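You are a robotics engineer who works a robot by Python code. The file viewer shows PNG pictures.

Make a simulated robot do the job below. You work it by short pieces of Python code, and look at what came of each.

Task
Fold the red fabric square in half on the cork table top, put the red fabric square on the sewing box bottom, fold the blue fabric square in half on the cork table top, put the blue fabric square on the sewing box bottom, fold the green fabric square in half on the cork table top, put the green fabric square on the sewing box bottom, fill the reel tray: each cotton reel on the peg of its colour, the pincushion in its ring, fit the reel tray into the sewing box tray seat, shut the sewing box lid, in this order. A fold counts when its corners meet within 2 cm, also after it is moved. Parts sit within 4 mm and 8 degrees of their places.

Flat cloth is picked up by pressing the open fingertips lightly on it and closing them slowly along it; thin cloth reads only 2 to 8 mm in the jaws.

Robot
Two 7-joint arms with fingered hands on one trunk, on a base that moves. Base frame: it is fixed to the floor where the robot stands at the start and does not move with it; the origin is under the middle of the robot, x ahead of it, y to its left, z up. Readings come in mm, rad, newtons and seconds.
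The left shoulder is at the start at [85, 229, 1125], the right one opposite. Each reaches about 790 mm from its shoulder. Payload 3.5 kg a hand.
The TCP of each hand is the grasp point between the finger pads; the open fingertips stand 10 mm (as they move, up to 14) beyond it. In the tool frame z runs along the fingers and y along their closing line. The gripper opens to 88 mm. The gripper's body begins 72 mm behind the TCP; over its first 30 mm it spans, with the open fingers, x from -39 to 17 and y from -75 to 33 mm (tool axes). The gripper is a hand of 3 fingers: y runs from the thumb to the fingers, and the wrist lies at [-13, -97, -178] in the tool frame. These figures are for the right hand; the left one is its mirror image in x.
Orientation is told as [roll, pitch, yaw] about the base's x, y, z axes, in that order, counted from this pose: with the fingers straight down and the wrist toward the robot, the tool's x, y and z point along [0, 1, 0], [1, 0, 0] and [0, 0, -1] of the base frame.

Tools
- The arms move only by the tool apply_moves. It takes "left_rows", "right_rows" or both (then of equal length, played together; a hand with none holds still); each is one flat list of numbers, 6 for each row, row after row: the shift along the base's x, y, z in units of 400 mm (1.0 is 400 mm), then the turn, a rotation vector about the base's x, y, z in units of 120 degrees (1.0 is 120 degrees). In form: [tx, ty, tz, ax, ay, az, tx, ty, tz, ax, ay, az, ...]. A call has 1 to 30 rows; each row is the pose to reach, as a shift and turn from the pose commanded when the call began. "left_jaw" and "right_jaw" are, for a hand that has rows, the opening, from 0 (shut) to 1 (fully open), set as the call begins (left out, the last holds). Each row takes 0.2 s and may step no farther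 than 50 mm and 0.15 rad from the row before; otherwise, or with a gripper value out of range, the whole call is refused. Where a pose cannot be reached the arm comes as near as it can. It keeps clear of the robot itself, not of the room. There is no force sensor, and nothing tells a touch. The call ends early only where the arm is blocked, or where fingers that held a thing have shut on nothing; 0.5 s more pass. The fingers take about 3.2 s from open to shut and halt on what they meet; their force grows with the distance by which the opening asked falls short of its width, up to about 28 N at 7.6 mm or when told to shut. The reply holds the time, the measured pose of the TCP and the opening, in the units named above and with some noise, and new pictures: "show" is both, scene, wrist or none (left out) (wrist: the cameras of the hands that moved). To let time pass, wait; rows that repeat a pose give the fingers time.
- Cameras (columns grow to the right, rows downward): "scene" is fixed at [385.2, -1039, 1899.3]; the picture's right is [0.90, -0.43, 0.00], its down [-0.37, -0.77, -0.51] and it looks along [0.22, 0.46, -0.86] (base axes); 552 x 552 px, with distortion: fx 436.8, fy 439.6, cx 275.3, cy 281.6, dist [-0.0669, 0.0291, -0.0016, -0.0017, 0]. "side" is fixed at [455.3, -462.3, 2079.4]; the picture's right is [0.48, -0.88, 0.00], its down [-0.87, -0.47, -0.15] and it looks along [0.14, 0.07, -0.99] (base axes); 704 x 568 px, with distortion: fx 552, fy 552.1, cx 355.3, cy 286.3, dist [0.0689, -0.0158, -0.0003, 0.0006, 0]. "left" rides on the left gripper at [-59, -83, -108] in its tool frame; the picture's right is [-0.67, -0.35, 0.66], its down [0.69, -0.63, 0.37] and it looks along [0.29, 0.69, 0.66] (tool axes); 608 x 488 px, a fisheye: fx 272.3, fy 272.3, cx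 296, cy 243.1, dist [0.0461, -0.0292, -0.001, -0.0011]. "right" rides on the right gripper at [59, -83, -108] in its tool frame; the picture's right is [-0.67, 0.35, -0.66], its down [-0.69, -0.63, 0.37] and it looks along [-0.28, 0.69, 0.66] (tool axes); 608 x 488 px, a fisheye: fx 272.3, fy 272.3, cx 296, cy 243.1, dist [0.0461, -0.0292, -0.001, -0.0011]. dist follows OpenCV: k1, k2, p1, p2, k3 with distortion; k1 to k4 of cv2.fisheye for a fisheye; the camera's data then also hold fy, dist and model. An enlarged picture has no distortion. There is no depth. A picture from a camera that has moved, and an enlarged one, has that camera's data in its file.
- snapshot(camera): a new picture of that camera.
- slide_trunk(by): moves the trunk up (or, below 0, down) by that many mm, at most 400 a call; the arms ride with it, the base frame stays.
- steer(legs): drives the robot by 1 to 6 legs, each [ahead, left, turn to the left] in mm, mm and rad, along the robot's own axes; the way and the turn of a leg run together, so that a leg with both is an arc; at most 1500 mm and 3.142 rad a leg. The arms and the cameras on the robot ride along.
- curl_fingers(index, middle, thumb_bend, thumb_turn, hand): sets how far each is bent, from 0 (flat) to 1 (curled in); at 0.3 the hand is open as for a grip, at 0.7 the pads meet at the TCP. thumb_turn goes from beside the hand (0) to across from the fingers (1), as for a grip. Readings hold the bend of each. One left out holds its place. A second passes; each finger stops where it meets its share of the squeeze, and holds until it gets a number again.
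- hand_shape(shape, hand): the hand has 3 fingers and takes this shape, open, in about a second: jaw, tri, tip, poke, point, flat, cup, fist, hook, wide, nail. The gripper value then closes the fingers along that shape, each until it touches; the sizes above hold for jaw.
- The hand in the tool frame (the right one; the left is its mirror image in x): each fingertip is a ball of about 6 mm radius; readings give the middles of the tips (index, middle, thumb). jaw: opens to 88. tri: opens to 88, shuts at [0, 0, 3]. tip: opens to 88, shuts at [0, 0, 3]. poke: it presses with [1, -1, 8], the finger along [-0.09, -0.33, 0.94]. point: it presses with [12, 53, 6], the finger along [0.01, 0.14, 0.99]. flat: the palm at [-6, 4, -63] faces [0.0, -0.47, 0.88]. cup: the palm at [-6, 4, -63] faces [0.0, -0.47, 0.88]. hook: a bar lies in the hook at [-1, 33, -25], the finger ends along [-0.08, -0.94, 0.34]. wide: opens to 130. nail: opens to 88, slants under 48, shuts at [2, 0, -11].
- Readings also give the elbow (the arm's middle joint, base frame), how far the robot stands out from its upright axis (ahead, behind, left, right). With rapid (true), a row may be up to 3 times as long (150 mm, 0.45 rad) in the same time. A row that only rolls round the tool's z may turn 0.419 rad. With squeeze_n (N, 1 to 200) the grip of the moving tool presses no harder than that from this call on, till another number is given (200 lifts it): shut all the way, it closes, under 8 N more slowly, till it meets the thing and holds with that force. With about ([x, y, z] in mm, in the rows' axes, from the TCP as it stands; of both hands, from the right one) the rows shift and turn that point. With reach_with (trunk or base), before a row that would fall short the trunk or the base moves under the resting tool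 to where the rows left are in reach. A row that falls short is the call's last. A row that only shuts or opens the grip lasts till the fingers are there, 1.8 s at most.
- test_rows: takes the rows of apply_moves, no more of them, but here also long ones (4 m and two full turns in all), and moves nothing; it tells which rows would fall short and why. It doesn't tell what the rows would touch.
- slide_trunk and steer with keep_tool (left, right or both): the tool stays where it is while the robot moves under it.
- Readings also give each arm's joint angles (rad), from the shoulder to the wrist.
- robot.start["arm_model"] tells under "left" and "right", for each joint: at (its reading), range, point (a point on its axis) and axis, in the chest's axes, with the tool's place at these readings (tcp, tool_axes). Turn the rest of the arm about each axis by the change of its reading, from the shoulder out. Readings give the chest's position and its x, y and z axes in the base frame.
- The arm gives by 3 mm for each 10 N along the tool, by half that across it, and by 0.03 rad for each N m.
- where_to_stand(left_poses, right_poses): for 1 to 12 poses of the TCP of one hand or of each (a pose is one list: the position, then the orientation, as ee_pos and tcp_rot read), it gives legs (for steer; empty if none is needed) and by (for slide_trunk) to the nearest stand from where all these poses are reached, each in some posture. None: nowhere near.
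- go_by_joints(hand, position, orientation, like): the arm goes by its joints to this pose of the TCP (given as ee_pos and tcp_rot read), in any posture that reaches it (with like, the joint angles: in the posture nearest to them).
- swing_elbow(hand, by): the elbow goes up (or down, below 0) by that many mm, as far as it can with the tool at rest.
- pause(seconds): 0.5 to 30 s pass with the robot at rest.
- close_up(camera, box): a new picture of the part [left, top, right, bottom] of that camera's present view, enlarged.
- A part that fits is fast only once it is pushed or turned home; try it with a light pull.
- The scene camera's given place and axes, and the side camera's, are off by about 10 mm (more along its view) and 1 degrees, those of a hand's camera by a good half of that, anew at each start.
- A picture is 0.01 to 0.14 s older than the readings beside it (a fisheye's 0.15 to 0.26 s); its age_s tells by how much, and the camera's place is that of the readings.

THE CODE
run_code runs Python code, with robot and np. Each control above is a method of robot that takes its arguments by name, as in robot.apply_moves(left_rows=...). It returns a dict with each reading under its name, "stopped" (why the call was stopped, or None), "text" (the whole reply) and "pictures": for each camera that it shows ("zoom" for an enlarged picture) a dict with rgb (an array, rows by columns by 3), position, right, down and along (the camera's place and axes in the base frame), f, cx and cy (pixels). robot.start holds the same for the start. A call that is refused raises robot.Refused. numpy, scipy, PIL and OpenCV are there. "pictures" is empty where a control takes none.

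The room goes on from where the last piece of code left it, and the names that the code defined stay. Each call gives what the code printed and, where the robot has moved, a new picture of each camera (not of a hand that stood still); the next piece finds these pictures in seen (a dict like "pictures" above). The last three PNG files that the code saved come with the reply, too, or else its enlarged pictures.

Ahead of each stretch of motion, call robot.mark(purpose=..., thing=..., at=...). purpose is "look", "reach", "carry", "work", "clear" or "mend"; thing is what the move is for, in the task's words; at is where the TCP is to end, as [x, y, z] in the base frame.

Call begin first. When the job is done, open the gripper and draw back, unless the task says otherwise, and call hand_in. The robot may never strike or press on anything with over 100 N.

Request:
begin()

```text
The code runs in /workdir/runs/start0.
t: 0.0
left_ee_pos: [404.8, -28.6, 1261.3]
left_tcp_rot: [0.0, 0.002, 0.0]
left_opening: 87.6
left_shape: jaw
left_bend: [0.3, 0.3, 0.3, 0.97]
left_fingertips: [[-5.1, 49.1, 2.2], [8.8, 50.1, 3.3], [-0.5, -49.6, 1.0]]
left_joint angles: [2.735, 0.778, -1.501, 1.576, 2.55, -1.939, 2.002]
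left_elbow: [248.0, 261.0, 1378.0]
right_ee_pos: [310.7, -399.4, 1236.7]
right_tcp_rot: [-0.002, -0.002, 0.002]
right_opening: 87.6
right_shape: jaw
right_bend: [0.3, 0.3, 0.3, 0.97]
right_fingertips: [[5.5, 49.4, 1.9], [-9.0, 49.2, 3.2], [0.1, -50.0, 1.2]]
right_joint angles: [-1.037, 1.754, 2.227, 1.895, 2.731, -2.272, 1.339]
right_elbow: [55.0, -523.0, 1203.0]
trunk travel left (down, up): [-178.0, 277.0]
robot x, y, heading: [-2.5, -4.1, -0.002]
stands out: [470.0, 230.0, 320.0, 600.0]
chest position: [33.1, -1.7, 1098.0]
chest axes: [[0.9792, 0.0003, -0.2029], [0.0, 1.0, 0.0016], [0.2029, -0.0015, 0.9792]]
at 0 s; pictures: scene, right, left, side
```

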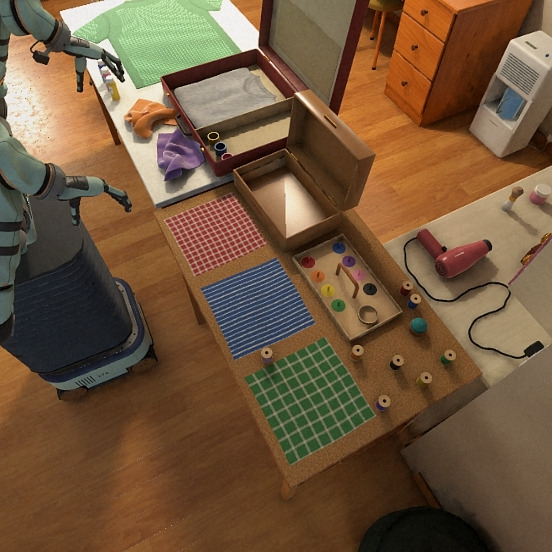

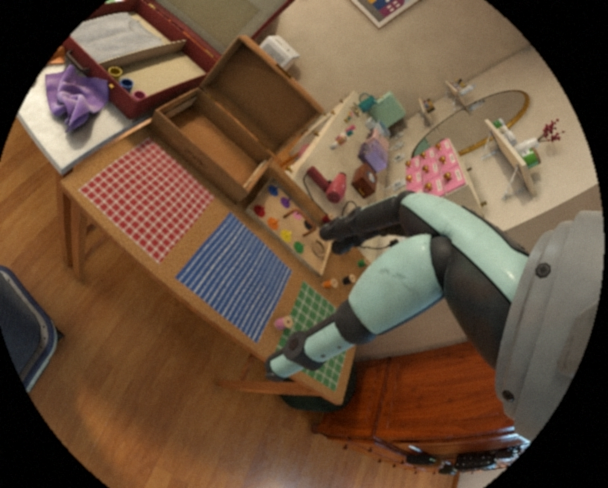

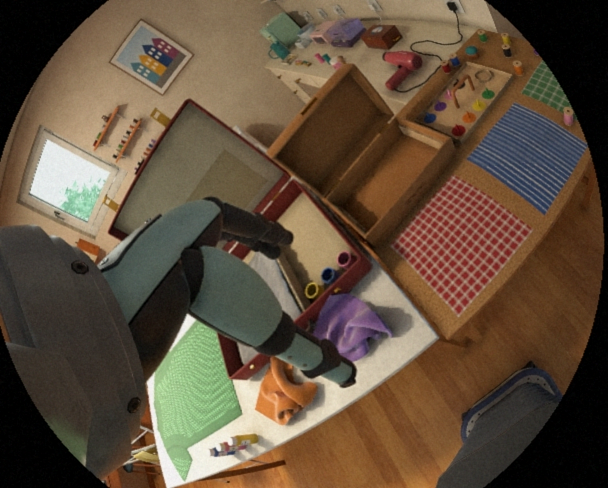

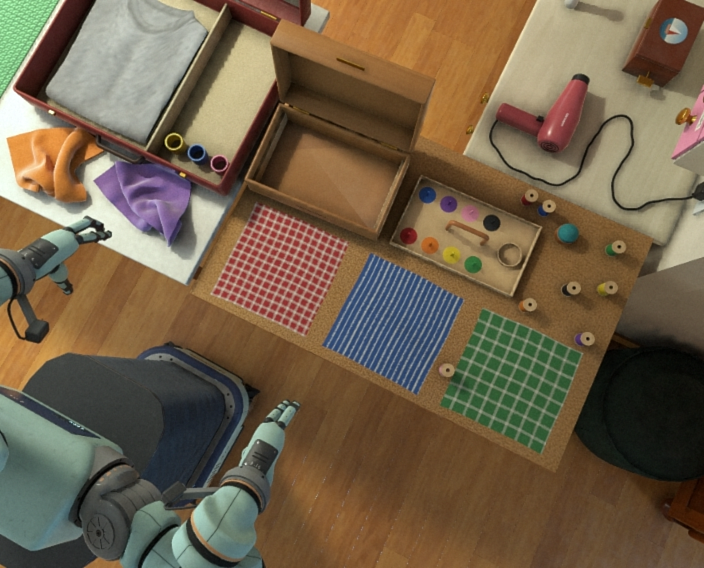

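```python
import numpy as np, cv2, json
from PIL import Image
print(robot.start.keys())
for k,v in robot.start['pictures'].items():
    print(k,{a:(b if a!='rgb' else b.shape) for a,b in v.items()})
print(robot.start['arm_model'])
print([m for m in dir(robot) if not m.startswith('_')])
r1=robot.close_up(camera='side',box=[230,10,470,250])
r2=robot.close_up(camera='side',box=[380,160,660,380])
r3=robot.close_up(camera='scene',box=[280,220,480,420])
print(r1['text'])
print({a:(b if a!='rgb' else b.shape) for a,b in r1['pictures']['zoom'].items()})
```

```text
dict_keys(['stopped', 'text', 't', 'left_ee_pos', 'left_tcp_rot', 'left_opening', 'left_shape', 'left_bend', 'left_fingertips', 'left_joint angles', 'left_elbow', 'right_ee_pos', 'right_tcp_rot', 'right_opening', 'right_shape', 'right_bend', 'right_fingertips', 'right_joint angles', 'right_elbow', 'trunk travel left (down, up)', 'robot x, y, heading', 'stands out', 'chest position', 'chest axes', 'pictures', 'arm_model'])
scene {'position': array([  385.2, -1039. ,  1899.3]), 'right': array([ 0.9006, -0.4346,  0.    ]), 'down': array([-0.3734, -0.7738, -0.5117]), 'along': array([ 0.2224,  0.4608, -0.8592]), 'f': 436.8, 'cx': 275.3, 'cy': 281.6, 'fy': 439.6, 'dist': array([-0.0669,  0.0291, -0.0016, -0.0017,  0.    ]), 'model': 'radial', 'age_s': 0.019, 'rgb': (552, 552, 3)}
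right {'position': array([ 227.1, -339.6, 1344. ]), 'right': array([ 0.349 , -0.6689,  0.6564]), 'down': array([-0.6273, -0.6871, -0.3666]), 'along': array([ 0.6962, -0.2839, -0.6593]), 'f': 272.3, 'cx': 296.0, 'cy': 243.1, 'fy': 272.3, 'dist': array([ 0.0461, -0.0292, -0.001 , -0.0011]), 'model': 'fisheye', 'age_s': 0.246, 'rgb': (488, 608, 3)}
left {'position': array([ 322.7,  -86.7, 1369.9]), 'right': array([-0.3489, -0.669 , -0.6563]), 'down': array([-0.6301,  0.6858, -0.3642]), 'along': array([ 0.6937,  0.2865, -0.6608]), 'f': 272.3, 'cx': 296.0, 'cy': 243.1, 'fy': 272.3, 'dist': array([ 0.0461, -0.0292, -0.001 , -0.0011]), 'model': 'fisheye', 'age_s': 0.189, 'rgb': (488, 608, 3)}
side {'position': array([ 455.3, -462.3, 2079.4]), 'right': array([ 0.4781, -0.8783,  0.    ]), 'down': array([-0.8677, -0.4724, -0.1546]), 'along': array([ 0.1358,  0.0739, -0.988 ]), 'f': 552.0, 'cx': 355.3, 'cy': 286.3, 'fy': 552.1, 'dist': array([ 0.0689, -0.0158, -0.0003,  0.0006,  0.    ]), 'model': 'radial', 'age_s': 0.016, 'rgb': (568, 704, 3)}
{'left': {'at': [2.73545, 0.77877, -1.50081, 1.57621, 2.54975, -1.93958, 2.00224], 'range': [[-1.15192, 2.96706], [-0.40143, 2.56563], [-2.56563, 2.56563], [0.03491, 2.51327], [-2.86234, 2.86234], [-2.86234, 2.86234], [-3.00197, 3.00197]], 'point': [[37.4, 174.7, 0.5], [45.2, 230.9, 37.0], [76.7, 249.0, 119.7], [153.6, 263.0, 317.6], [174.2, 179.0, 359.1], [196.5, -11.4, 391.2], [237.8, -11.5, 354.9]], 'axis': [[0.0004, -0.9558, -0.2941], [-0.9195, -0.1159, 0.3756], [-0.3487, -0.2005, -0.9155], [0.9299, 0.0476, -0.3646], [-0.1148, 0.9796, -0.1649], [-0.8945, 0.3615, -0.2631], [-0.7521, 0.0022, 0.659]], 'slides': [False, False, False, False, False, False, False], 'tcp': [327.6, -24.6, 236.9], 'tool_axes': [[0.0002, 1.0, -0.0031], [0.979, 0.0005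, 0.2041], [0.2041, -0.0031, -0.979]]}, 'right': {'at': [-1.0369, 1.75336, 2.22652, 1.8956, 2.73109, -2.27259, 1.33902], 'range': [[-1.15192, 2.96706], [-0.40143, 2.56563], [-2.56563, 2.56563], [0.03491, 2.51327], [-2.86234, 2.86234], [-2.86234, 2.86234], [-3.00197, 3.00197]], 'point': [[37.3, -171.3, 1.1], [20.1, -235.8, 10.5], [10.9, -323.0, 32.0], [0.0, -521.3, 108.4], [35.3, -501.7, 195.5], [108.9, -407.5, 348.7], [150.3, -407.6, 312.6]], 'axis': [[-0.001, -0.9549, 0.297], [-0.5106, 0.2558, 0.8209], [-0.1017, -0.966, 0.2378], [-0.9253, 0.1797, 0.3341], [0.3788, 0.4846, 0.7885], [0.9311, -0.1962, 0.3076], [0.7537, -0.0027, -0.6572]], 'slides': [False, False, False, False, False, False, False], 'tcp': [240.4, -395.5, 194.7], 'tool_axes': [[-0.0012, 1.0, -0.0054], [0.9785, 0.0023, 0.2065], [0.2065, -0.0051, -0.9784]]}}
['Refused', 'start']
2.42 times; it has an f, cx and cy of its own
{'position': array([ 455.3, -462.3, 2079.4]), 'right': array([ 0.4781, -0.8783,  0.    ]), 'down': array([-0.8677, -0.4724, -0.1546]), 'along': array([ 0.1358,  0.0739, -0.988 ]), 'f': 1334.0, 'cx': 364.6, 'cy': 656.9, 'age_s': 0.016, 'rgb': (570, 704, 3)}
at 0 s; pictures: 002_zoom.png, 003_zoom.png, 004_zoom.png
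```

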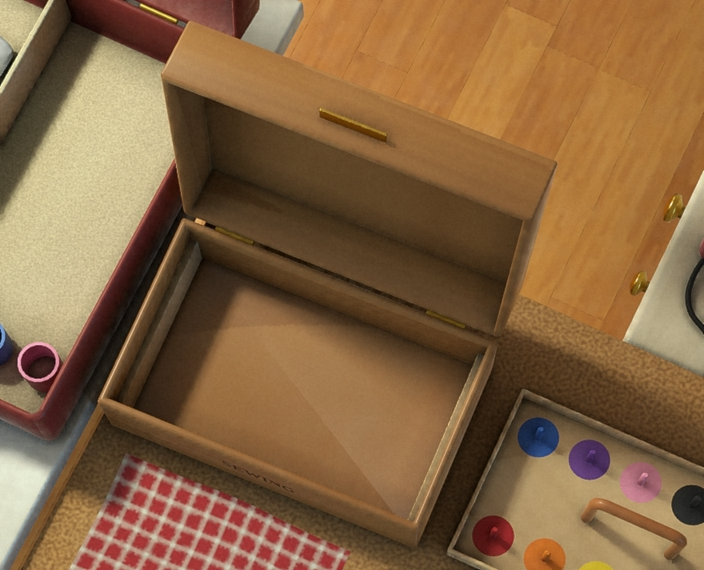

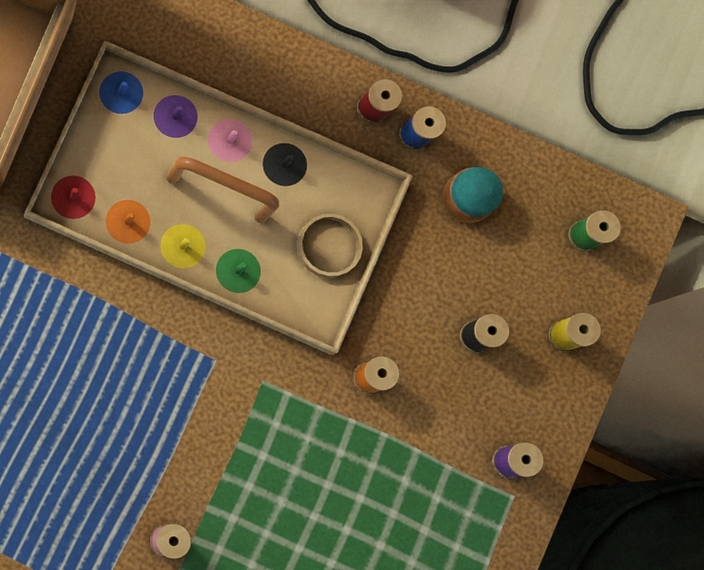

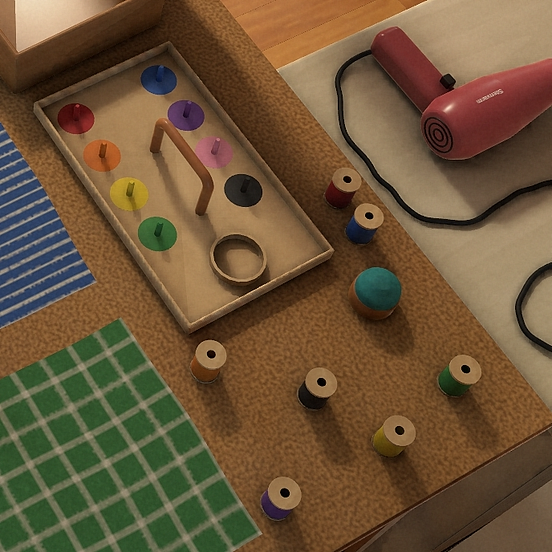

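```python
from scipy.spatial.transform import Rotation as Rot
from scipy.optimize import least_squares
np.set_printoptions(precision=2,suppress=True,linewidth=160)
def camR(c): 
    M=np.array([c['right'],c['down'],c['along']],float)
    U,S,Vt=np.linalg.svd(M); return U@Vt
def proj(c,P):
    P=np.atleast_2d(np.asarray(P,float)); X=(P-c['position'])@camR(c).T
    fx=c['f']; fy=c.get('fy',fx); m=c.get('model')
    if m=='fisheye':
        r=np.hypot(X[:,0],X[:,1]); th=np.arctan2(r,X[:,2]); k=c['dist']
        td=th*(1+k[0]*th**2+k[1]*th**4+k[2]*th**6+k[3]*th**8)
        s=td/np.maximum(r,1e-9); x=X[:,0]*s; y=X[:,1]*s
    else:
        x=X[:,0]/X[:,2]; y=X[:,1]/X[:,2]
        if m=='radial':
            k1,k2,p1,p2,k3=c['dist']; r2=x*x+y*y; f=1+k1*r2+k2*r2**2+k3*r2**3
            x,y=x*f+2*p1*x*y+p2*(r2+2*x*x), y*f+p1*(r2+2*y*y)+2*p2*x*y
    return np.c_[fx*x+c['cx'],fy*y+c['cy']]
def ray(c,uv):
    uv=np.atleast_2d(np.asarray(uv,float)); fx=c['f']; fy=c.get('fy',fx); m=c.get('model')
    x=(uv[:,0]-c['cx'])/fx; y=(uv[:,1]-c['cy'])/fy
    if m=='fisheye':
        td=np.hypot(x,y); th=td.copy(); k=c['dist']
        for i in range(30):
            th=td/(1+k[0]*th**2+k[1]*th**4+k[2]*th**6+k[3]*th**8)
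        s=np.sin(th)/np.maximum(td,1e-9); d=np.c_[x*s,y*s,np.cos(th)]
    else:
        if m=='radial':
            k1,k2,p1,p2,k3=c['dist']; x0,y0=x.copy(),y.copy()
            for i in range(30):
                r2=x*x+y*y; f=1+k1*r2+k2*r2**2+k3*r2**3
                x,y=(x0-2*p1*x*y-p2*(r2+2*x*x))/f,(y0-p1*(r2+2*y*y)-2*p2*x*y)/f
        d=np.c_[x,y,np.ones_like(x)]; d/=np.linalg.norm(d,axis=1)[:,None]
    return d@camR(c)
def onz(c,uv,z):
    d=ray(c,uv); t=(z-c['position'][2])/d[:,2]; return (c['position']+d*t[:,None]).squeeze()
def tri(obs):
    A=np.zeros((3,3)); b=np.zeros(3)
    for c,uv in obs:
        d=ray(c,uv)[0]; M=np.eye(3)-np.outer(d,d); A+=M; b+=M@c['position']
    P=np.linalg.solve(A,b)
    e=[np.linalg.norm(np.cross(ray(c,uv)[0],P-c['position'])) for c,uv in obs]
    return P,np.array(e)
def zoom(cam,box): return robot.close_up(camera=cam,box=[int(b) for b in box])['pictures']['zoom']
def save(img,name): Image.fromarray(np.ascontiguousarray(img).astype(np.uint8)).save(name)
S0=robot.start['pictures']
Z={}
Z['side_a']=zoom('side',[185,190,475,424])
Z['side_b']=zoom('side',[400,270,660,480])
Z['scene_a']=zoom('scene',[145,165,345,365])
```

```text
at 0 s; pictures: 005_zoom.png, 006_zoom.png, 007_zoom.png
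```

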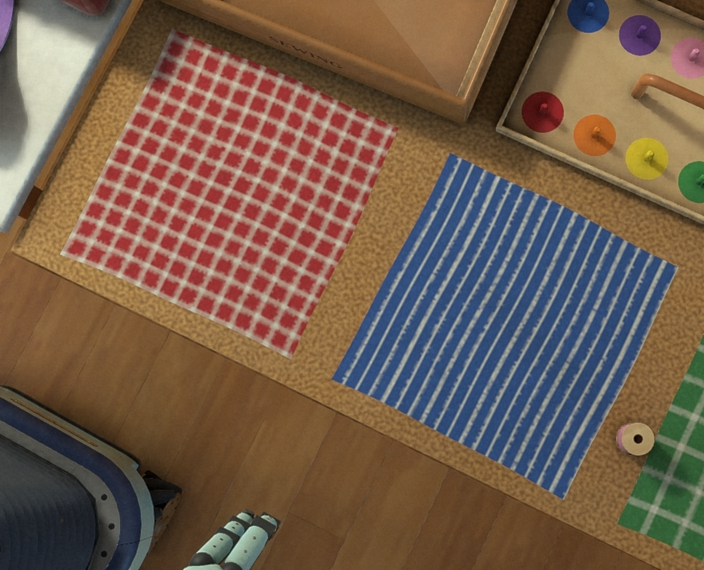

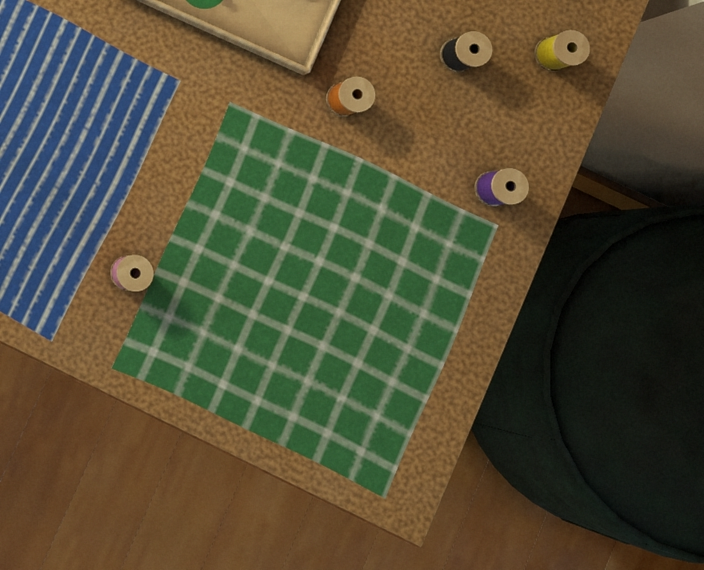

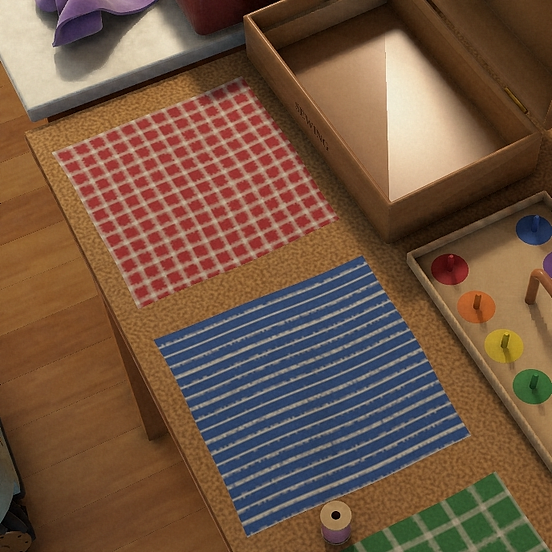

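```python
Z['scene_b']=zoom('scene',[230,320,410,500])
Z['right_a']=zoom('right',[50,110,370,370])
Z['left_a']=zoom('left',[350,40,608,340])
for k in Z: print(k,Z[k]['rgb'].shape,Z[k]['f'],Z[k]['cx'],Z[k]['cy'],Z[k]['along'],Z[k].get('model'))
```

```text
side_a (570, 704, 3) 1346.8 412.9 234.7 [ 0.14  0.07 -0.99] None
side_b (570, 704, 3) 1509.3 -117.1 44.4 [ 0.14  0.07 -0.99] None
scene_a (552, 552, 3) 1197.1 359.6 321.2 [ 0.22  0.46 -0.86] None
scene_b (552, 552, 3) 1309.2 137.6 -114.5 [ 0.22  0.46 -0.86] None
right_a (608, 608, 3) 355.8 501.2 311.9 [ 0.7  -0.28 -0.66] None
left_a (608, 608, 3) 141.8 303.8 303.8 [ 0.69  0.29 -0.66] None
at 0 s; pictures: 008_zoom.png, 009_zoom.png, 010_zoom.png
```

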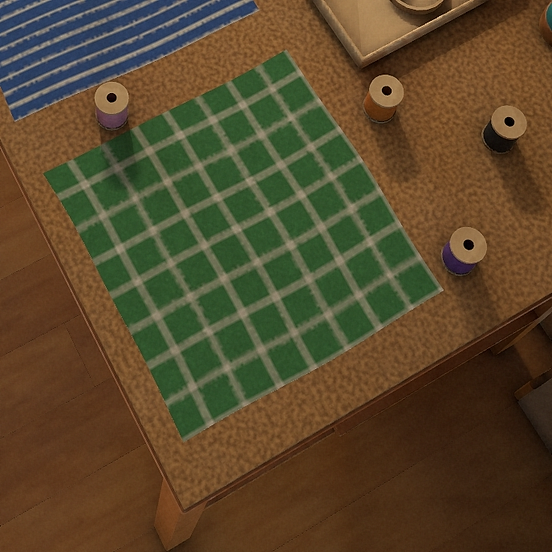

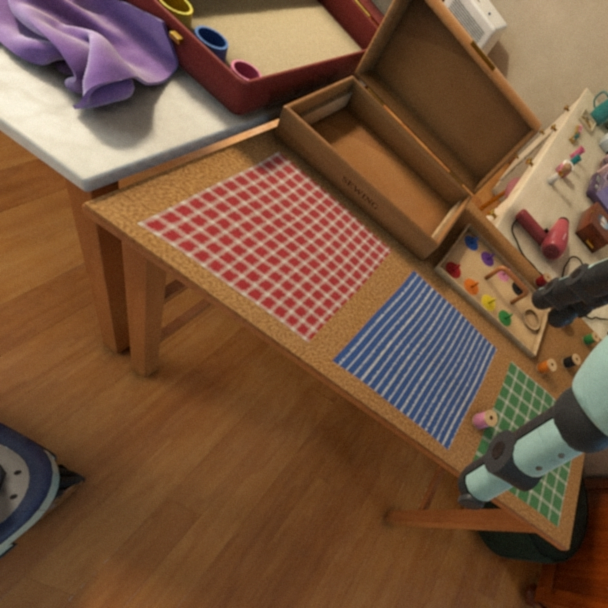

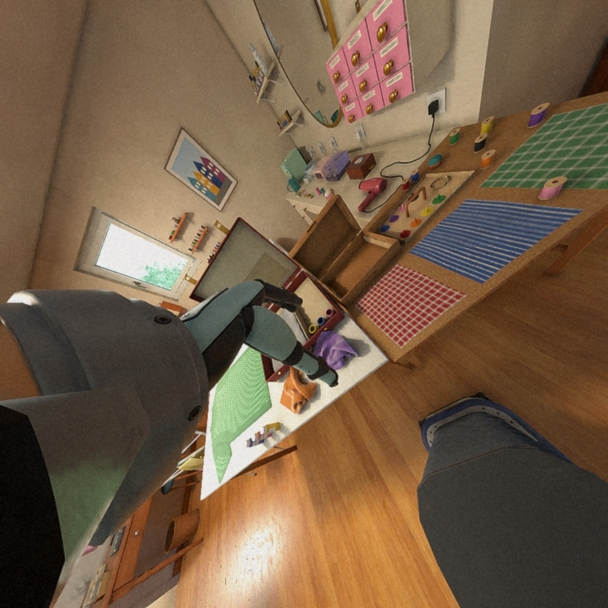

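```python
OBS=[]
def add(key,camname,c,d):
    for n,uv in d.items(): OBS.append((n,camname,c,np.array(uv,float)))
add('', 'side',Z['side_a'],dict(rNL=(61,254),rFL=(172,31),rFR=(398,128),rNR=(292,357),bNL=(333,378),bFL=(451,154),bFR=(677,267),bNR=(564,497),tNL=(12,252)))
add('', 'side',Z['side_b'],dict(gNL=(113,368),gFL=(230,102),gFR=(498,226),gNR=(386,498),tNR=(423,546),pink=(135,273),orange=(357,94),black=(474,48),yellow=(571,47),purple=(510,186)))
add('', 'scene',Z['scene_a'],dict(rNL=(52,153),rFL=(243,77),rFR=(337,220),rNR=(138,307),bNL=(154,340),bFL=(363,255),bFR=(470,436),bNR=(247,536),tNL=(25,132)))
add('', 'scene',Z['scene_b'],dict(gNL=(44,173),gFL=(285,51),gFR=(443,290),gNR=(183,440),tNR=(187,511),pink=(111,97),orange=(386,90),black=(509,121),purple=(468,244)))
add('', 'right',Z['right_a'],dict(rNL=(140,223),rFL=(279,153),rFR=(390,251),rNR=(307,339),bNL=(334,359),bFL=(413,272),bFR=(496,350),bNR=(447,445),gFL=(512,363),gNR=(558,525),tNL=(84,205)))
add('', 'left',S0['left'],dict(rNL=(459,315),rFL=(391,247),rFR=(455,177),rNR=(532,229),bNL=(544,212),bFL=(468,158),bFR=(512,104),bNR=(586,145)))
names=sorted(set(o[0] for o in OBS))
for n in names:
    ob=[(o[2],o[3]) for o in OBS if o[0]==n]
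    if len(ob)>1: print(n,*tri(ob), tri(ob[:2])[0])
```

```text
bFL [ 718.7 -362.4  776. ] [5.52 2.82 7.3  5.9 ] [ 720.89 -358.65  773.8 ]
bFR [ 727.43 -608.56  768.24] [ 4.02  6.39 12.4   9.63] [ 726.99 -606.67  765.09]
bNL [ 471.04 -365.69  781.18] [3.99 6.25 8.52 5.64] [ 469.96 -363.74  779.45]
bNR [ 477.54 -610.45  774.21] [ 4.19  8.74 10.2   8.3 ] [ 475.09 -610.92  775.74]
black [ 864.43 -811.03  802.63] [5.36 5.36] [ 864.43 -811.03  802.63]
gFL [ 724.7  -658.58  785.95] [9.53 6.07 5.45] [ 730.48 -654.22  765.9 ]
gFR [ 744.75 -905.7   765.32] [5.88 5.88] [ 744.75 -905.7   765.32]
gNL [ 478.63 -667.43  776.36] [5.6 5.6] [ 478.63 -667.43  776.36]
gNR [ 492.97 -914.83  787.69] [5.6  9.34 4.05] [ 491.85 -916.41  774.66]
orange [ 780.25 -739.88  806.37] [5.03 5.03] [ 780.25 -739.88  806.37]
pink [ 555.83 -642.21  813.65] [4.91 4.91] [ 555.83 -642.21  813.65]
purple [ 771.59 -887.23  804.35] [5.49 5.49] [ 771.59 -887.23  804.35]
rFL [700.65 -53.91 770.73] [2.02 2.5  9.26 7.61] [700.52 -52.54 772.82]
rFR [ 716.7  -301.67  769.43] [6.22 4.29 9.68 9.75] [ 718.08 -299.16  769.5 ]
rNL [451.08 -74.02 780.63] [2.28 4.8  7.63 4.3 ] [450.01 -73.64 783.14]
rNR [ 469.97 -317.92  777.39] [3.97 6.26 7.79 6.59] [ 468.65 -319.75  783.79]
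tNL [429.69 -34.65 785.8 ] [3.54 3.44 5.12] [429.92 -32.04 786.61]
tNR [ 471.94 -963.1   767.05] [6.78 6.78] [ 471.94 -963.1   767.05]
at 0 s; pictures: none, as the robot has not moved
```

```python
R0=np.array([[0,1,0],[1,0,0],[0,0,-1]],float).T
def rpy2R(rpy): return Rot.from_euler('xyz',rpy).as_matrix()@R0
def R2rpy(R): return Rot.from_matrix(R@R0.T).as_euler('xyz')
def tips(st,h): return np.array(st[h+'_ee_pos'])+np.array(st[h+'_fingertips'])@rpy2R(st[h+'_tcp_rot']).T
st=robot.start
for h in ['left','right']:
    T=tips(st,h); print(h,T); print(proj(S0['side'],T)); print(proj(S0['scene'],T)); print(proj(S0[h],T))
Z['side_l']=zoom('side',[20,200,140,310])
Z['side_r']=zoom('side',[220,380,340,480])
Z['scene_h']=zoom('scene',[40,30,160,230])
def draw(c,P,col=(255,0,0),r=3,img=None):
    im=np.ascontiguousarray(c['rgb'].copy() if img is None else img)
    for u in proj(c,P):
        if np.all(np.abs(u)<5000): cv2.circle(im,(int(round(u[0]*16)),int(round(u[1]*16))),int(r*16),col,1,cv2.LINE_AA,4)
    return im
TT=np.r_[tips(st,'left'),tips(st,'right')]
for i,k in enumerate(['side_l','side_r','scene_h']): save(draw(Z[k],TT),f'a{i}.png')
```

```text
left [[ 453.9   -33.7  1259.  ]
 [ 454.89  -19.8  1257.9 ]
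 [ 355.2   -29.1  1260.4 ]]
[[104.88 236.83]
 [ 97.58 232.11]
 [ 64.9  292.26]]
[[118.49  81.43]
 [117.55  78.55]
 [ 76.94  91.66]]
[[283.2  234.11]
 [270.48 248.05]
 [345.43 375.5 ]]
right [[ 360.09 -393.81 1234.89]
 [ 359.92 -408.31 1233.62]
 [ 260.7  -399.4  1235.4 ]]
[[284.44 407.57]
 [292.94 412.37]
 [253.62 471.27]]
[[122.94 205.69]
 [125.   211.25]
 [ 74.11 225.05]]
[[312.69 233.75]
 [325.15 249.49]
 [252.22 376.97]]
at 0 s; pictures: a0.png, a1.png, a2.png
```

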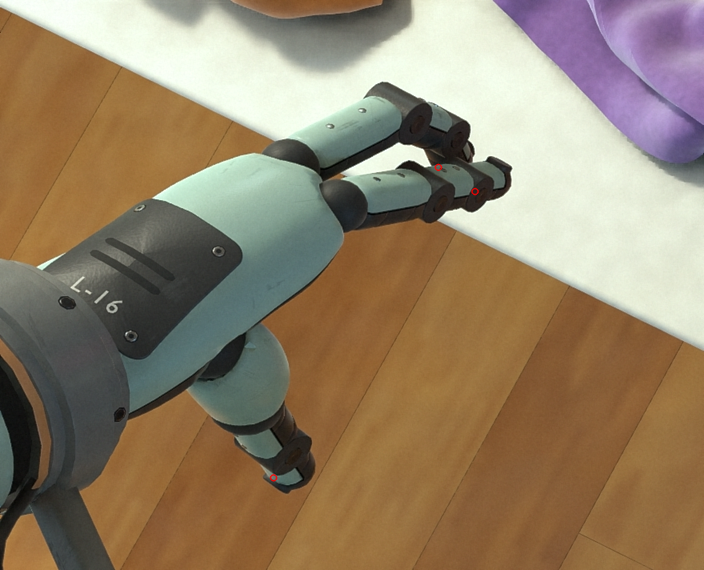

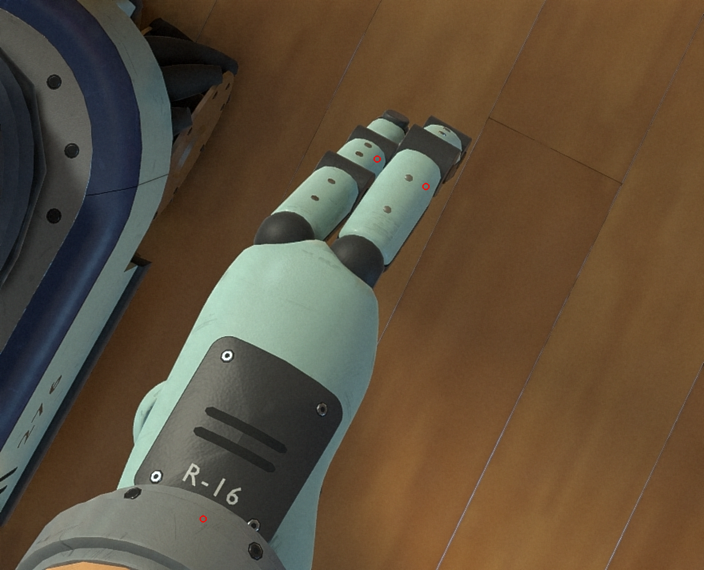

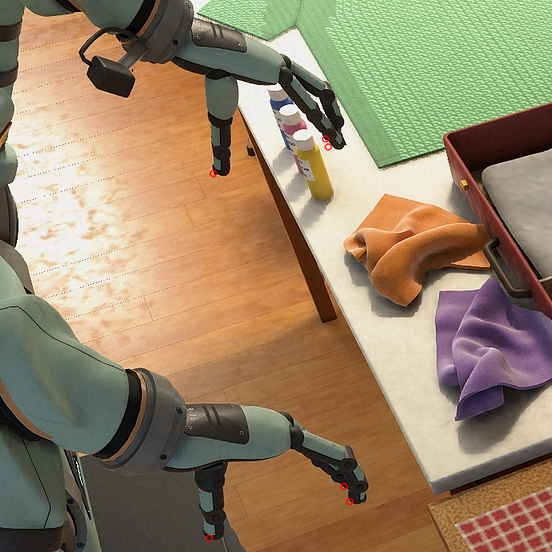

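```python
CAMS=['scene','side','left','right']
CORR={k:np.zeros(6) for k in CAMS}
def cor(c,name,x=None):
    x=CORR[name] if x is None else x
    R=camR(c); d=dict(c)
    d['position']=np.array(c['position'])+x[:3]@R
    R2=Rot.from_rotvec(np.radians(x[3:])).as_matrix()@R
    d['right'],d['down'],d['along']=R2
    return d
KNOWN=[] # (camname,c,uv,P,sigma_mm)
L=tips(st,'left');Rr=tips(st,'right')
for uv,P in [((497,172),L[0]),((463,150),L[1]),((291,475),L[2])]: KNOWN.append(('side',Z['side_l'],np.array(uv,float),P,2.5))
for uv,P in [((394,122),Rr[0]),((447,134),Rr[1])]: KNOWN.append(('side',Z['side_r'],np.array(uv,float),P,2.5))
for uv,P in [((340,141),L[0]),((222,170),L[2]),((359,497),Rr[1]),((216,533),Rr[2])]: KNOWN.append(('scene',Z['scene_h'],np.array(uv,float),P,2.5))
PLANE={n:1.0 for n in names if n[0] in 'rbg' and n[1] in 'NF'}; PLANE.update(tNL=0.,tNR=0.)
GROUP={n:'reel' for n in ['pink','orange','black','yellow','purple']}
ZT_prior=None
def BA(verbose=True):
    global PTS,ZT,GZ
    nm=sorted(set(o[0] for o in OBS))
    gs=sorted(set(GROUP.values()))
    P0=[]
    for n in nm:
        ob=[(cor(o[2],o[1]),o[3]) for o in OBS if o[0]==n]
        P0.append(tri(ob)[0] if len(ob)>1 else onz(ob[0][0],ob[0][1],775))
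    x0=np.r_[np.concatenate([CORR[k] for k in CAMS]),775,[810]*len(gs),np.concatenate(P0)]
    no=25+len(gs)
    idx={n:i for i,n in enumerate(nm)}
    rays=[ray(o[2],o[3])[0]@camR(o[2]).T for o in OBS]; Rs=[camR(o[2]) for o in OBS]
    krays=[ray(o[1],o[2])[0]@camR(o[1]).T for o in KNOWN]; kRs=[camR(o[1]) for o in KNOWN]
    def res(x,full=False):
        cs={k:x[6*i:6*i+6] for i,k in enumerate(CAMS)}; P=x[no:].reshape(-1,3); r=[]
        dR={k:Rot.from_rotvec(np.radians(cs[k][3:])).as_matrix() for k in CAMS}
        for o,d,R in zip(OBS,rays,Rs):
            X=dR[o[1]]@(R@(P[idx[o[0]]]-o[2]['position'])-cs[o[1]][:3]); D=np.linalg.norm(X)
            s=np.hypot(0.5,D*0.0005) if o[1] in('scene','side') else np.hypot(0.8,D*0.004)
            if len(o)>4: s*=o[4]
            r.append((X-d*D)/s)
        for o,d,R in zip(KNOWN,krays,kRs):
            X=dR[o[0]]@(R@(o[3]-o[1]['position'])-cs[o[0]][:3]); r.append((X-d*np.linalg.norm(X))/o[4])
        for k in CAMS:
            s=np.array([7,7,12,.7,.7,.7])*(1 if k in('scene','side') else .55); r.append(cs[k]/s)
        r.append([(P[idx[n],2]-x[24]-h)/0.5 for n,h in PLANE.items() if n in idx])
        r.append([(P[idx[n],2]-x[25+gs.index(g)])/0.3 for n,g in GROUP.items() if n in idx])
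        if ZT_prior: r.append([(x[24]-ZT_prior[0])/ZT_prior[1]])
        return r if full else np.concatenate(r)
    s=least_squares(res,x0,loss='soft_l1',f_scale=1.5)
    x=s.x
    for i,k in enumerate(CAMS): CORR[k]=x[6*i:6*i+6]
    ZT=x[24]; GZ=dict(zip(gs,x[25:no])); PTS=dict(zip(nm,x[no:].reshape(-1,3)))
    cov=np.linalg.pinv(s.jac.T@s.jac); sd=np.sqrt(np.diag(cov))
    if verbose:
        print('cost',s.cost,'ZT',ZT,'+-',sd[24],GZ)
        for k in CAMS: print(k,CORR[k])
        rr=res(x,True)
        print('big',[(o[0],o[1],round(float(np.linalg.norm(e)),1)) for o,e in zip(OBS,rr) if np.linalg.norm(e)>2.2])
        print('known',[round(float(np.linalg.norm(e)),1) for e in rr[len(OBS):len(OBS)+len(KNOWN)]])
    return {n:sd[no+3*i:no+3*i+3] for n,i in idx.items()}
sd=BA()
for n in PTS: print(n,PTS[n],sd[n])
for c in 'rbg':
    q=[PTS[c+k] for k in['NL','FL','FR','NR']]; print(c,[round(float(np.linalg.norm(q[i]-q[i-1])),1) for i in range(4)])
```

```text
cost 38.613277714939265 ZT 783.590578069019 +- 4.740757546145392 {'reel': np.float64(824.8031877955351)}
scene [-8.86  3.66  3.25 -0.31 -0.21  0.62]
side [ 0.27  3.86 -4.55  0.25  0.25 -0.25]
left [ -4.39  -0.   -15.38  -0.35   0.07   0.1 ]
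right [ -2.56   1.09 -12.33  -0.04   0.29  -0.15]
big [('rFR', 'side', 2.4), ('rFL', 'scene', 2.4)]
known [0.3, 0.6, 2.1, 0.5, 2.1, 0.8, 0.7, 0.5, 0.2]
bFL [ 711.17 -360.16  784.7 ] [3.14 2.63 4.77]
bFR [ 715.79 -606.83  784.4 ] [3.47 3.16 4.77]
bNL [ 462.92 -364.12  784.68] [2.24 2.39 4.75]
bNR [ 468.29 -610.44  784.53] [2.6  2.97 4.75]
black [ 849.99 -807.76  824.8 ] [4.43 4.13 4.61]
gFL [ 719.21 -653.89  784.55] [3.62 3.33 4.76]
gFR [ 733.62 -901.27  784.66] [4.18 4.6  4.77]
gNL [ 471.8  -666.6   784.64] [2.7  3.19 4.75]
gNR [ 485.35 -913.39  784.74] [3.29 4.51 4.77]
orange [ 768.34 -738.05  824.81] [3.83 3.67 4.61]
pink [ 547.99 -641.78  824.8 ] [2.7  3.03 4.61]
purple [ 759.42 -882.98  824.81] [4.11 4.42 4.61]
rFL [690.1  -56.02 784.49] [3.01 3.17 4.78]
rFR [ 707.07 -302.39  784.44] [3.17 2.66 4.77]
rNL [442.69 -72.6  784.59] [2.17 2.9  4.76]
rNR [ 461.63 -318.33  784.68] [2.22 2.43 4.75]
tNL [422.2  -28.56 783.64] [2.2  3.1  4.76]
tNR [ 465.38 -958.98  783.53] [3.4  4.78 4.78]
yellow [ 889.49 -879.08  824.8 ] [4.78 4.65 4.62]
r [246.5, 248.0, 247.0, 246.0]
b [246.4, 248.3, 246.7, 247.5]
g [247.2, 247.7, 247.8, 248.6]
at 0 s; pictures: none, as the robot has not moved
```

```python
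Z['side_box']=zoom('side',[235,90,425,250])
Z['scene_box']=zoom('scene',[222,82,392,258])
Z['side_lid']=zoom('side',[255,10,445,165])
```

```text
at 0 s; pictures: 014_zoom.png, 015_zoom.png, 016_zoom.png
```

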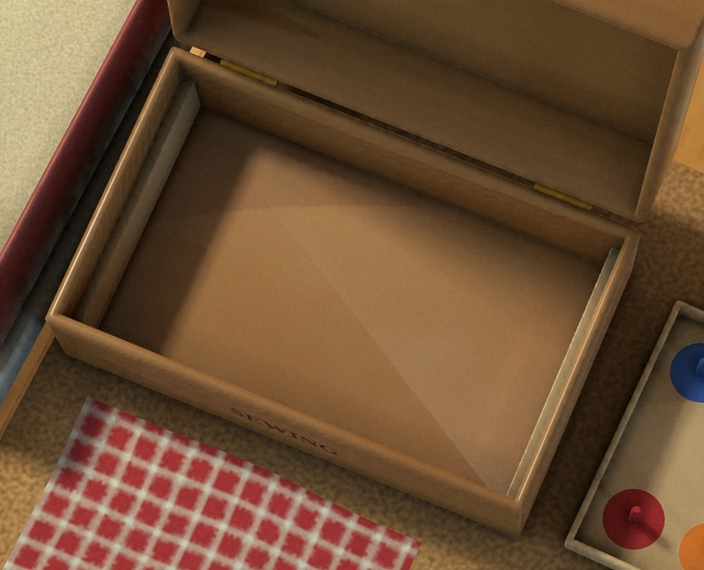

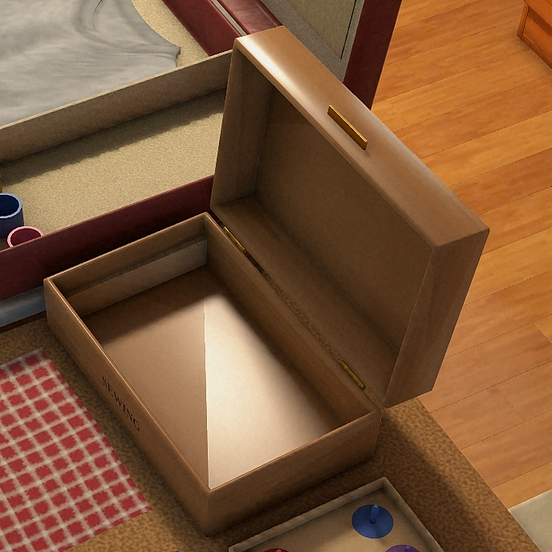

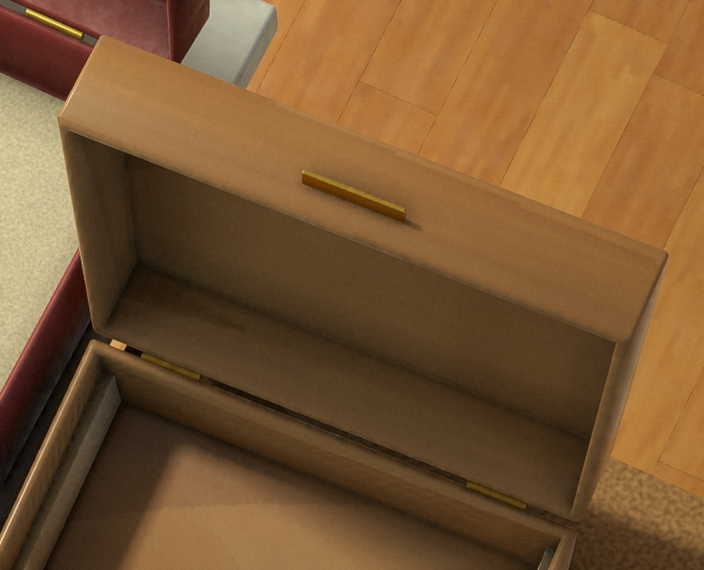

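```python
Z['side_tray']=r2['pictures']['zoom']; Z['scene_tray']=r3['pictures']['zoom']
add('','side',Z['side_box'],dict(xNL=(46,319),xFL=(173,46),xFR=(639,234),xNR=(520,506),xNRb=(518,535),ledgeFLt=(196,86),ledgeFLb=(200,107)))
add('','scene',Z['scene_box'],dict(xNL=(43,279),xFL=(207,211),xFR=(381,412),xNR=(209,496),xNRb=(210,538),ledgeFLt=(206,241),ledgeFLb=(208,264)))
add('','side',Z['side_lid'],dict(lidL0=(58,121),lidL1=(100,35),lidR0=(626,343),lidR1=(669,253),tabL=(303,172),tabR=(406,208)))
add('','scene',Z['scene_box'],dict(lidL0=(234,40),lidL1=(283,25),lidR0=(435,248),lidR1=(490,229),tabL=(331,104),tabR=(367,141)))
add('','side',Z['side_tray'],dict(yNL=(24,216),yFL=(105,42),yFR=(412,176),yNR=(337,353),red=(385,95),blue=(429,122),green=(603,226),pin=(477,190),ring=(329,244),
   dblue=(121,92),dpurple=(175,116),dpink=(229,140),dblack=(284,164),dred=(73,197),dorange=(128,221),dyellow=(183,246),dgreen=(238,270),hL=(184,163),hR=(272,201)))
add('','scene',Z['scene_tray'],dict(yNL=(33,103),yFL=(169,42),yFR=(334,253),yNR=(190,331),red=(347,179),blue=(369,215),green=(465,369),pin=(378,289),ring=(238,257),
   dblue=(158,80),dpurple=(186,115),dpink=(214,152),dblack=(243,190),dred=(76,118),dorange=(102,155),dyellow=(129,194),dgreen=(157,234),hL=(162,122),hR=(209,183)))
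for n in ['red','blue','green']: GROUP[n]='reel'
for n in ['xNL','xFL','xFR','xNR']: GROUP[n]='boxtop'
for n in ['yNL','yFL','yFR','yNR']: GROUP[n]='traytop'
COL=['red','orange','yellow','green','blue','purple','pink','black']
for n in COL: GROUP['d'+n]='disc'
sd=BA()
for n in PTS: print(n,PTS[n],PTS[n][2]-ZT)
```

```text
cost 52.58606619580655 ZT 782.4155894480789 +- 4.488655481145368 {'boxtop': np.float64(850.3627637098148), 'disc': np.float64(788.4397179064239), 'reel': np.float64(824.0638089508791), 'traytop': np.float64(798.2544331703117)}
scene [-8.77  2.03  2.42 -0.21 -0.22  0.62]
side [ 0.29  4.22 -5.    0.23  0.24 -0.26]
left [ -4.22   0.14 -15.05  -0.33   0.06   0.08]
right [ -2.79   1.27 -12.03  -0.02   0.3   -0.15]
big [('rFR', 'side', 2.6), ('rFL', 'scene', 2.3)]
known [0.3, 0.6, 2.1, 0.4, 2.0, 0.8, 0.8, 0.5, 0.1]
bFL [ 711.52 -360.25  783.52] 1.1066004274422312
bFR [ 716.17 -607.17  783.23] 0.8141113097428843
bNL [ 462.96 -364.19  783.51] 1.0903247733034505
bNR [ 468.35 -610.75  783.37] 0.9506757861773849
black [ 850.51 -808.33  824.06] 41.647644580743076
blue [ 998.03 -676.07  824.07] 41.65560319862175
dblack [ 912.08 -579.86  788.44] 6.023470577324929
dblue [ 901.38 -412.93  788.43] 6.015673566165901
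dgreen [ 800.62 -587.19  788.43] 6.014874991821216
dorange [ 793.95 -475.66  788.46] 6.039878509687355
dpink [ 908.58 -524.23  788.42] 6.0090223134059215
dpurple [ 905.33 -468.63  788.44] 6.022643456738706
dred [ 790.3  -419.89  788.45] 6.037021290389816
dyellow [ 797.02 -531.78  788.45] 6.030446549531121
gFL [ 719.63 -654.28  783.38] 0.9684541133804032
gFR [ 734.13 -902.    783.49] 1.0771242040285642
gNL [ 471.85 -666.97  783.48] 1.0615317628293042
gNR [ 485.44 -914.11  783.57] 1.1573362621999195
green [ 984.2  -856.84  824.05] 41.63878047654862
hL [ 849.82 -495.32  846.53] 64.11073993533228
hR [ 857.03 -580.66  844.27] 61.85642830947165
ledgeFLb [909.2  -20.2  785.75] 3.3384030236264834
ledgeFLt [905.42 -24.02 825.74] 43.326119097716514
lidL0 [ 938.28   -3.   1054.31] 271.89503478654683
lidL1 [ 996.55    4.47 1048.74] 266.32042572344676
lidR0 [ 968.34 -333.55 1056.77] 274.35387404938115
lidR1 [1027.75 -329.74 1051.99] 269.574005864117
orange [ 768.73 -738.53  824.07] 41.653378419475075
pin [ 967.26 -745.76  806.46] 24.042777497896395
pink [ 548.12 -642.13  824.06] 41.64487679339527
purple [ 759.85 -883.62  824.07] 41.65584925017481
rFL [690.43 -55.89 783.29] 0.8731582258835715
rFR [ 707.35 -302.47  783.27] 0.8515332122410655
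rNL [442.7  -72.41 783.4 ] 0.9870391650065358
rNR [ 461.67 -318.35  783.51] 1.0899040309501515
red [1002.13 -629.67  824.06] 41.64140327952282
ring [ 861.08 -649.72  795.16] 12.74802901859698
tNL [422.19 -28.33 782.45] 0.0325154107401886
tNR [ 465.43 -959.78  782.35] -0.0644016696436438
tabL [ 970.06 -138.14 1065.28] 282.86220062397797
tabR [ 977.05 -196.18 1064.73] 282.315730201414
xFL [914.23  -5.61 850.35] 67.93635803245297
xFR [ 944.93 -336.9   850.41] 67.99539994049803
xNL [711.01 -25.69 850.36] 67.94751144652719
xNR [ 746.11 -355.2   850.33] 67.90956844812308
xNRb [ 746.91 -356.74  779.11] -3.309509869774388
yFL [ 934.76 -377.18  798.27] 15.855964740963032
yFR [ 954.1  -689.13  798.23] 15.816569047272651
yNL [ 751.12 -387.99  798.3 ] 15.88319183194244
yNR [ 772.13 -700.93  798.22] 15.799700969217497
yellow [ 889.95 -879.75  824.06] 41.6482195028002
at 0 s; pictures: none, as the robot has not moved
```

```python
Z['side_base']=zoom('side',[0,320,300,568])
Z['scene_base']=zoom('scene',[0,170,240,420])
def wts(**k):
    r=robot.where_to_stand(**k); print(r['text'])
wts(left_poses=[[470,-90,790,0,0,0],[700,-75,800,0,0,0],[890,-70,800,0,0,0.1],[890,-70,1000,0,0,0.1]],right_poses=[[480,-300,790,0,0,0],[710,-285,800,0,0,0],[910,-280,800,0,0,0.1],[910,-280,1000,0,0,0.1]])
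wts(right_poses=[[1002,-630,810,0,0,0],[984,-856,810,0,0,0],[790,-420,810,0,0,0],[548,-642,810,0,0,0]])
wts(right_poses=[[1002,-630,810,0,0,0]])
wts(left_poses=[[470,-90,790,0,0,0]],right_poses=[[480,-300,790,0,0,0]])
```

```text
legs: None
by: None
legs: [[225.0, -600.0, 0.0], [0.0, 0.0, 1.571]]
by: 100.0
legs: [[300.0, -375.0, 0.0], [0.0, 0.0, 0.262]]
by: -100.0
legs: []
by: 0.0
at 0 s; pictures: scene, side, 017_zoom.png, 018_zoom.png
```

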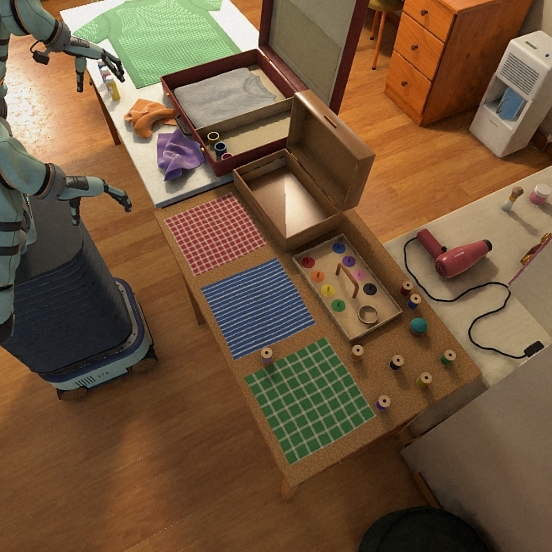

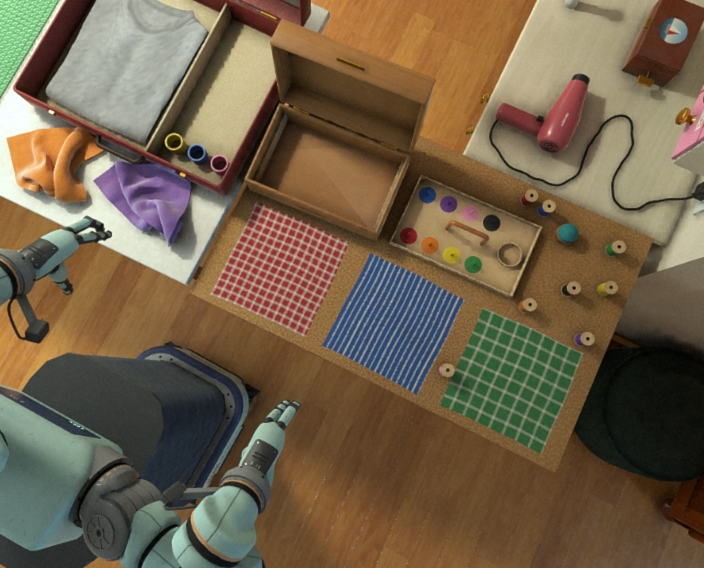

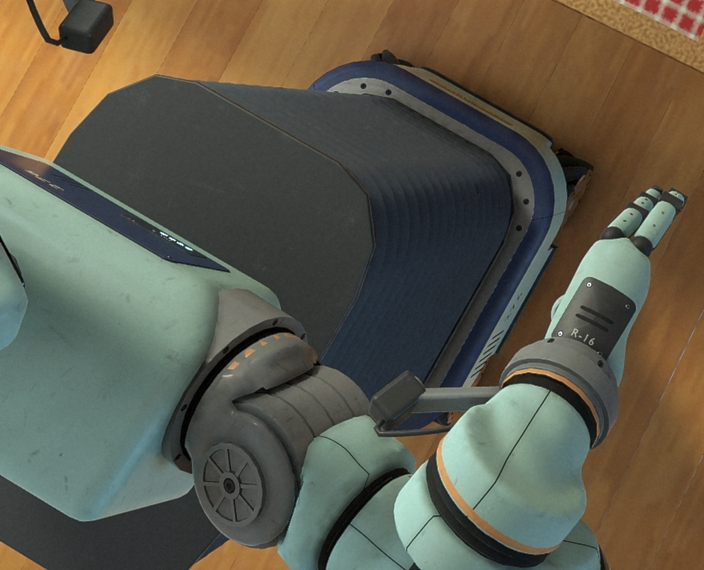

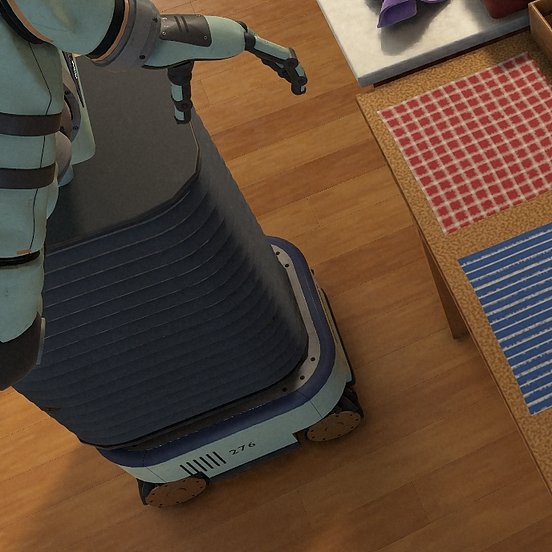

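```python
def T2(a,ua,b,ub): return tri([(cor(Z[a],a.split('_')[0]),ua),(cor(Z[b],b.split('_')[0]),ub)])
print(T2('side_base',(370,197),'scene_base',(199,150)))
print(T2('side_base',(376,250),'scene_base',(190,200)))
print(T2('side_base',(525,201),'scene_base',(313,360)))
print(T2('side_base',(518,228),'scene_base',(301,378)))
for z in [700,750,800,850,900]: print(z,onz(cor(Z['side_base'],'side'),[(200,81),(340,162),(370,197),(376,250),(160,76)],z))
print(onz(cor(Z['side_base'],'side'),[(590,168),(385,52)],100))
for x in [700,750,800,850,900,950,1000]:
    print(x,end=' '); r=robot.where_to_stand(right_poses=[[x,-230,800,0,0,0]],left_poses=[[x,230,800,0,0,0]]); print(r['legs'],r['by'])
for x in [700,750,800,850,900,950,1000]:
    print(x,end=' '); r=robot.where_to_stand(right_poses=[[x,-105,800,0,0,0]],left_poses=[[x,105,800,0,0,0]]); print(r['legs'],r['by'])
```

```text
(array([ 203.48, -142.92,  907.79]), array([4.73, 4.73]))
(array([ 155.66, -155.  ,  837.02]), array([11.14, 11.14]))
(array([ 178.33, -168.89,  321.1 ]), array([11.09, 11.09]))
(array([ 140.44, -173.06,  283.95]), array([14.86, 14.86]))
700 [[ 171.51  138.17  700.  ]
 [ 169.99  -38.4   700.  ]
 [ 154.05  -85.29  700.  ]
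 [ 110.5  -119.16  700.  ]
 [ 155.64  178.79  700.  ]]
750 [[ 181.61  116.38  750.  ]
 [ 180.15  -53.81  750.  ]
 [ 164.79  -99.01  750.  ]
 [ 122.81 -131.65  750.  ]
 [ 166.31  155.53  750.  ]]
800 [[ 191.71   94.59  800.  ]
 [ 190.31  -69.22  800.  ]
 [ 175.52 -112.73  800.  ]
 [ 135.12 -144.15  800.  ]
 [ 176.99  132.27  800.  ]]
850 [[ 201.81   72.79  850.  ]
 [ 200.47  -84.64  850.  ]
 [ 186.25 -126.44  850.  ]
 [ 147.42 -156.64  850.  ]
 [ 187.67  109.01  850.  ]]
900 [[ 211.92   51.    900.  ]
 [ 210.62 -100.05  900.  ]
 [ 196.99 -140.16  900.  ]
 [ 159.73 -169.14  900.  ]
 [ 198.34   85.75  900.  ]]
[[ 220.7  -192.08  100.  ]
 [ 222.98  172.68  100.  ]]
700 [[75.0, 0.0, 0.0]] -100.0
750 [[75.0, 0.0, 0.0]] -100.0
800 [[150.0, 0.0, 0.0]] -100.0
850 [[150.0, 0.0, 0.0]] -100.0
900 [[225.0, -225.0, 0.0], [0.0, 0.0, 0.262]] -100.0
950 None None
1000 None None
700 [[75.0, 0.0, 0.0]] -100.0
750 [[150.0, 0.0, 0.0]] -100.0
800 [[150.0, 0.0, 0.0]] -100.0
850 [[225.0, -225.0, 0.0], [0.0, 0.0, 0.262]] -100.0
900 [[225.0, 150.0, 0.0], [0.0, 0.0, -0.262]] -100.0
950 None None
1000 None None
at 0 s; pictures: scene, side
```

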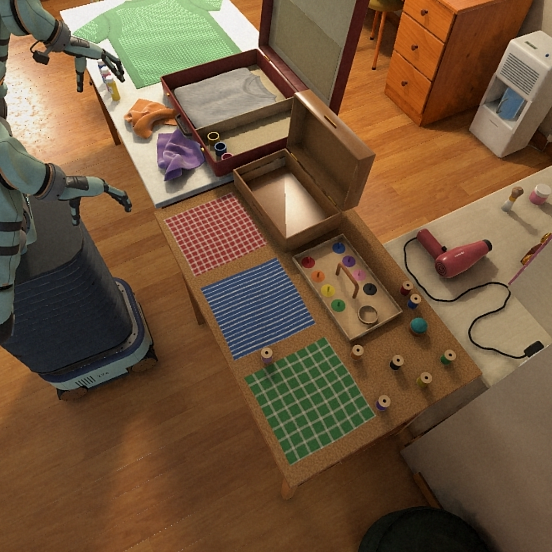

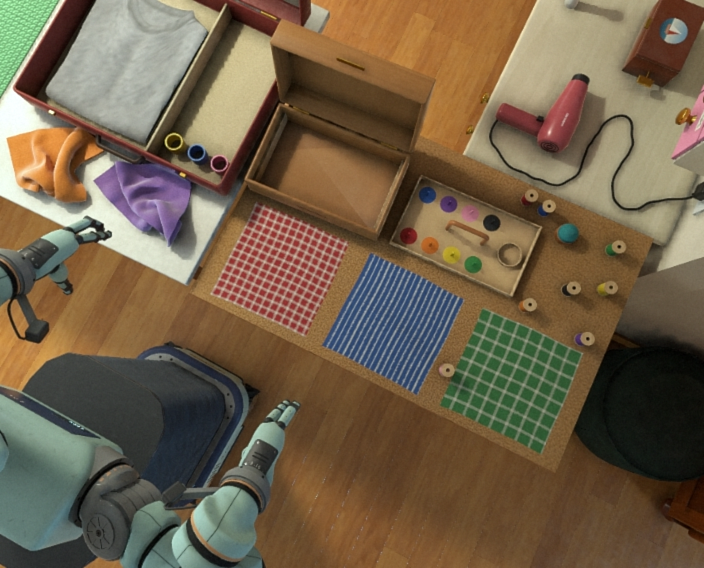

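```python
Z['side_blue']=zoom('side',[315,245,475,400])
Z['scene_blue']=zoom('scene',[195,250,320,365])
Z['side_red']=zoom('side',[200,195,360,345])
```

```text
at 0 s; pictures: 039_zoom.png, 040_zoom.png, 041_zoom.png
```

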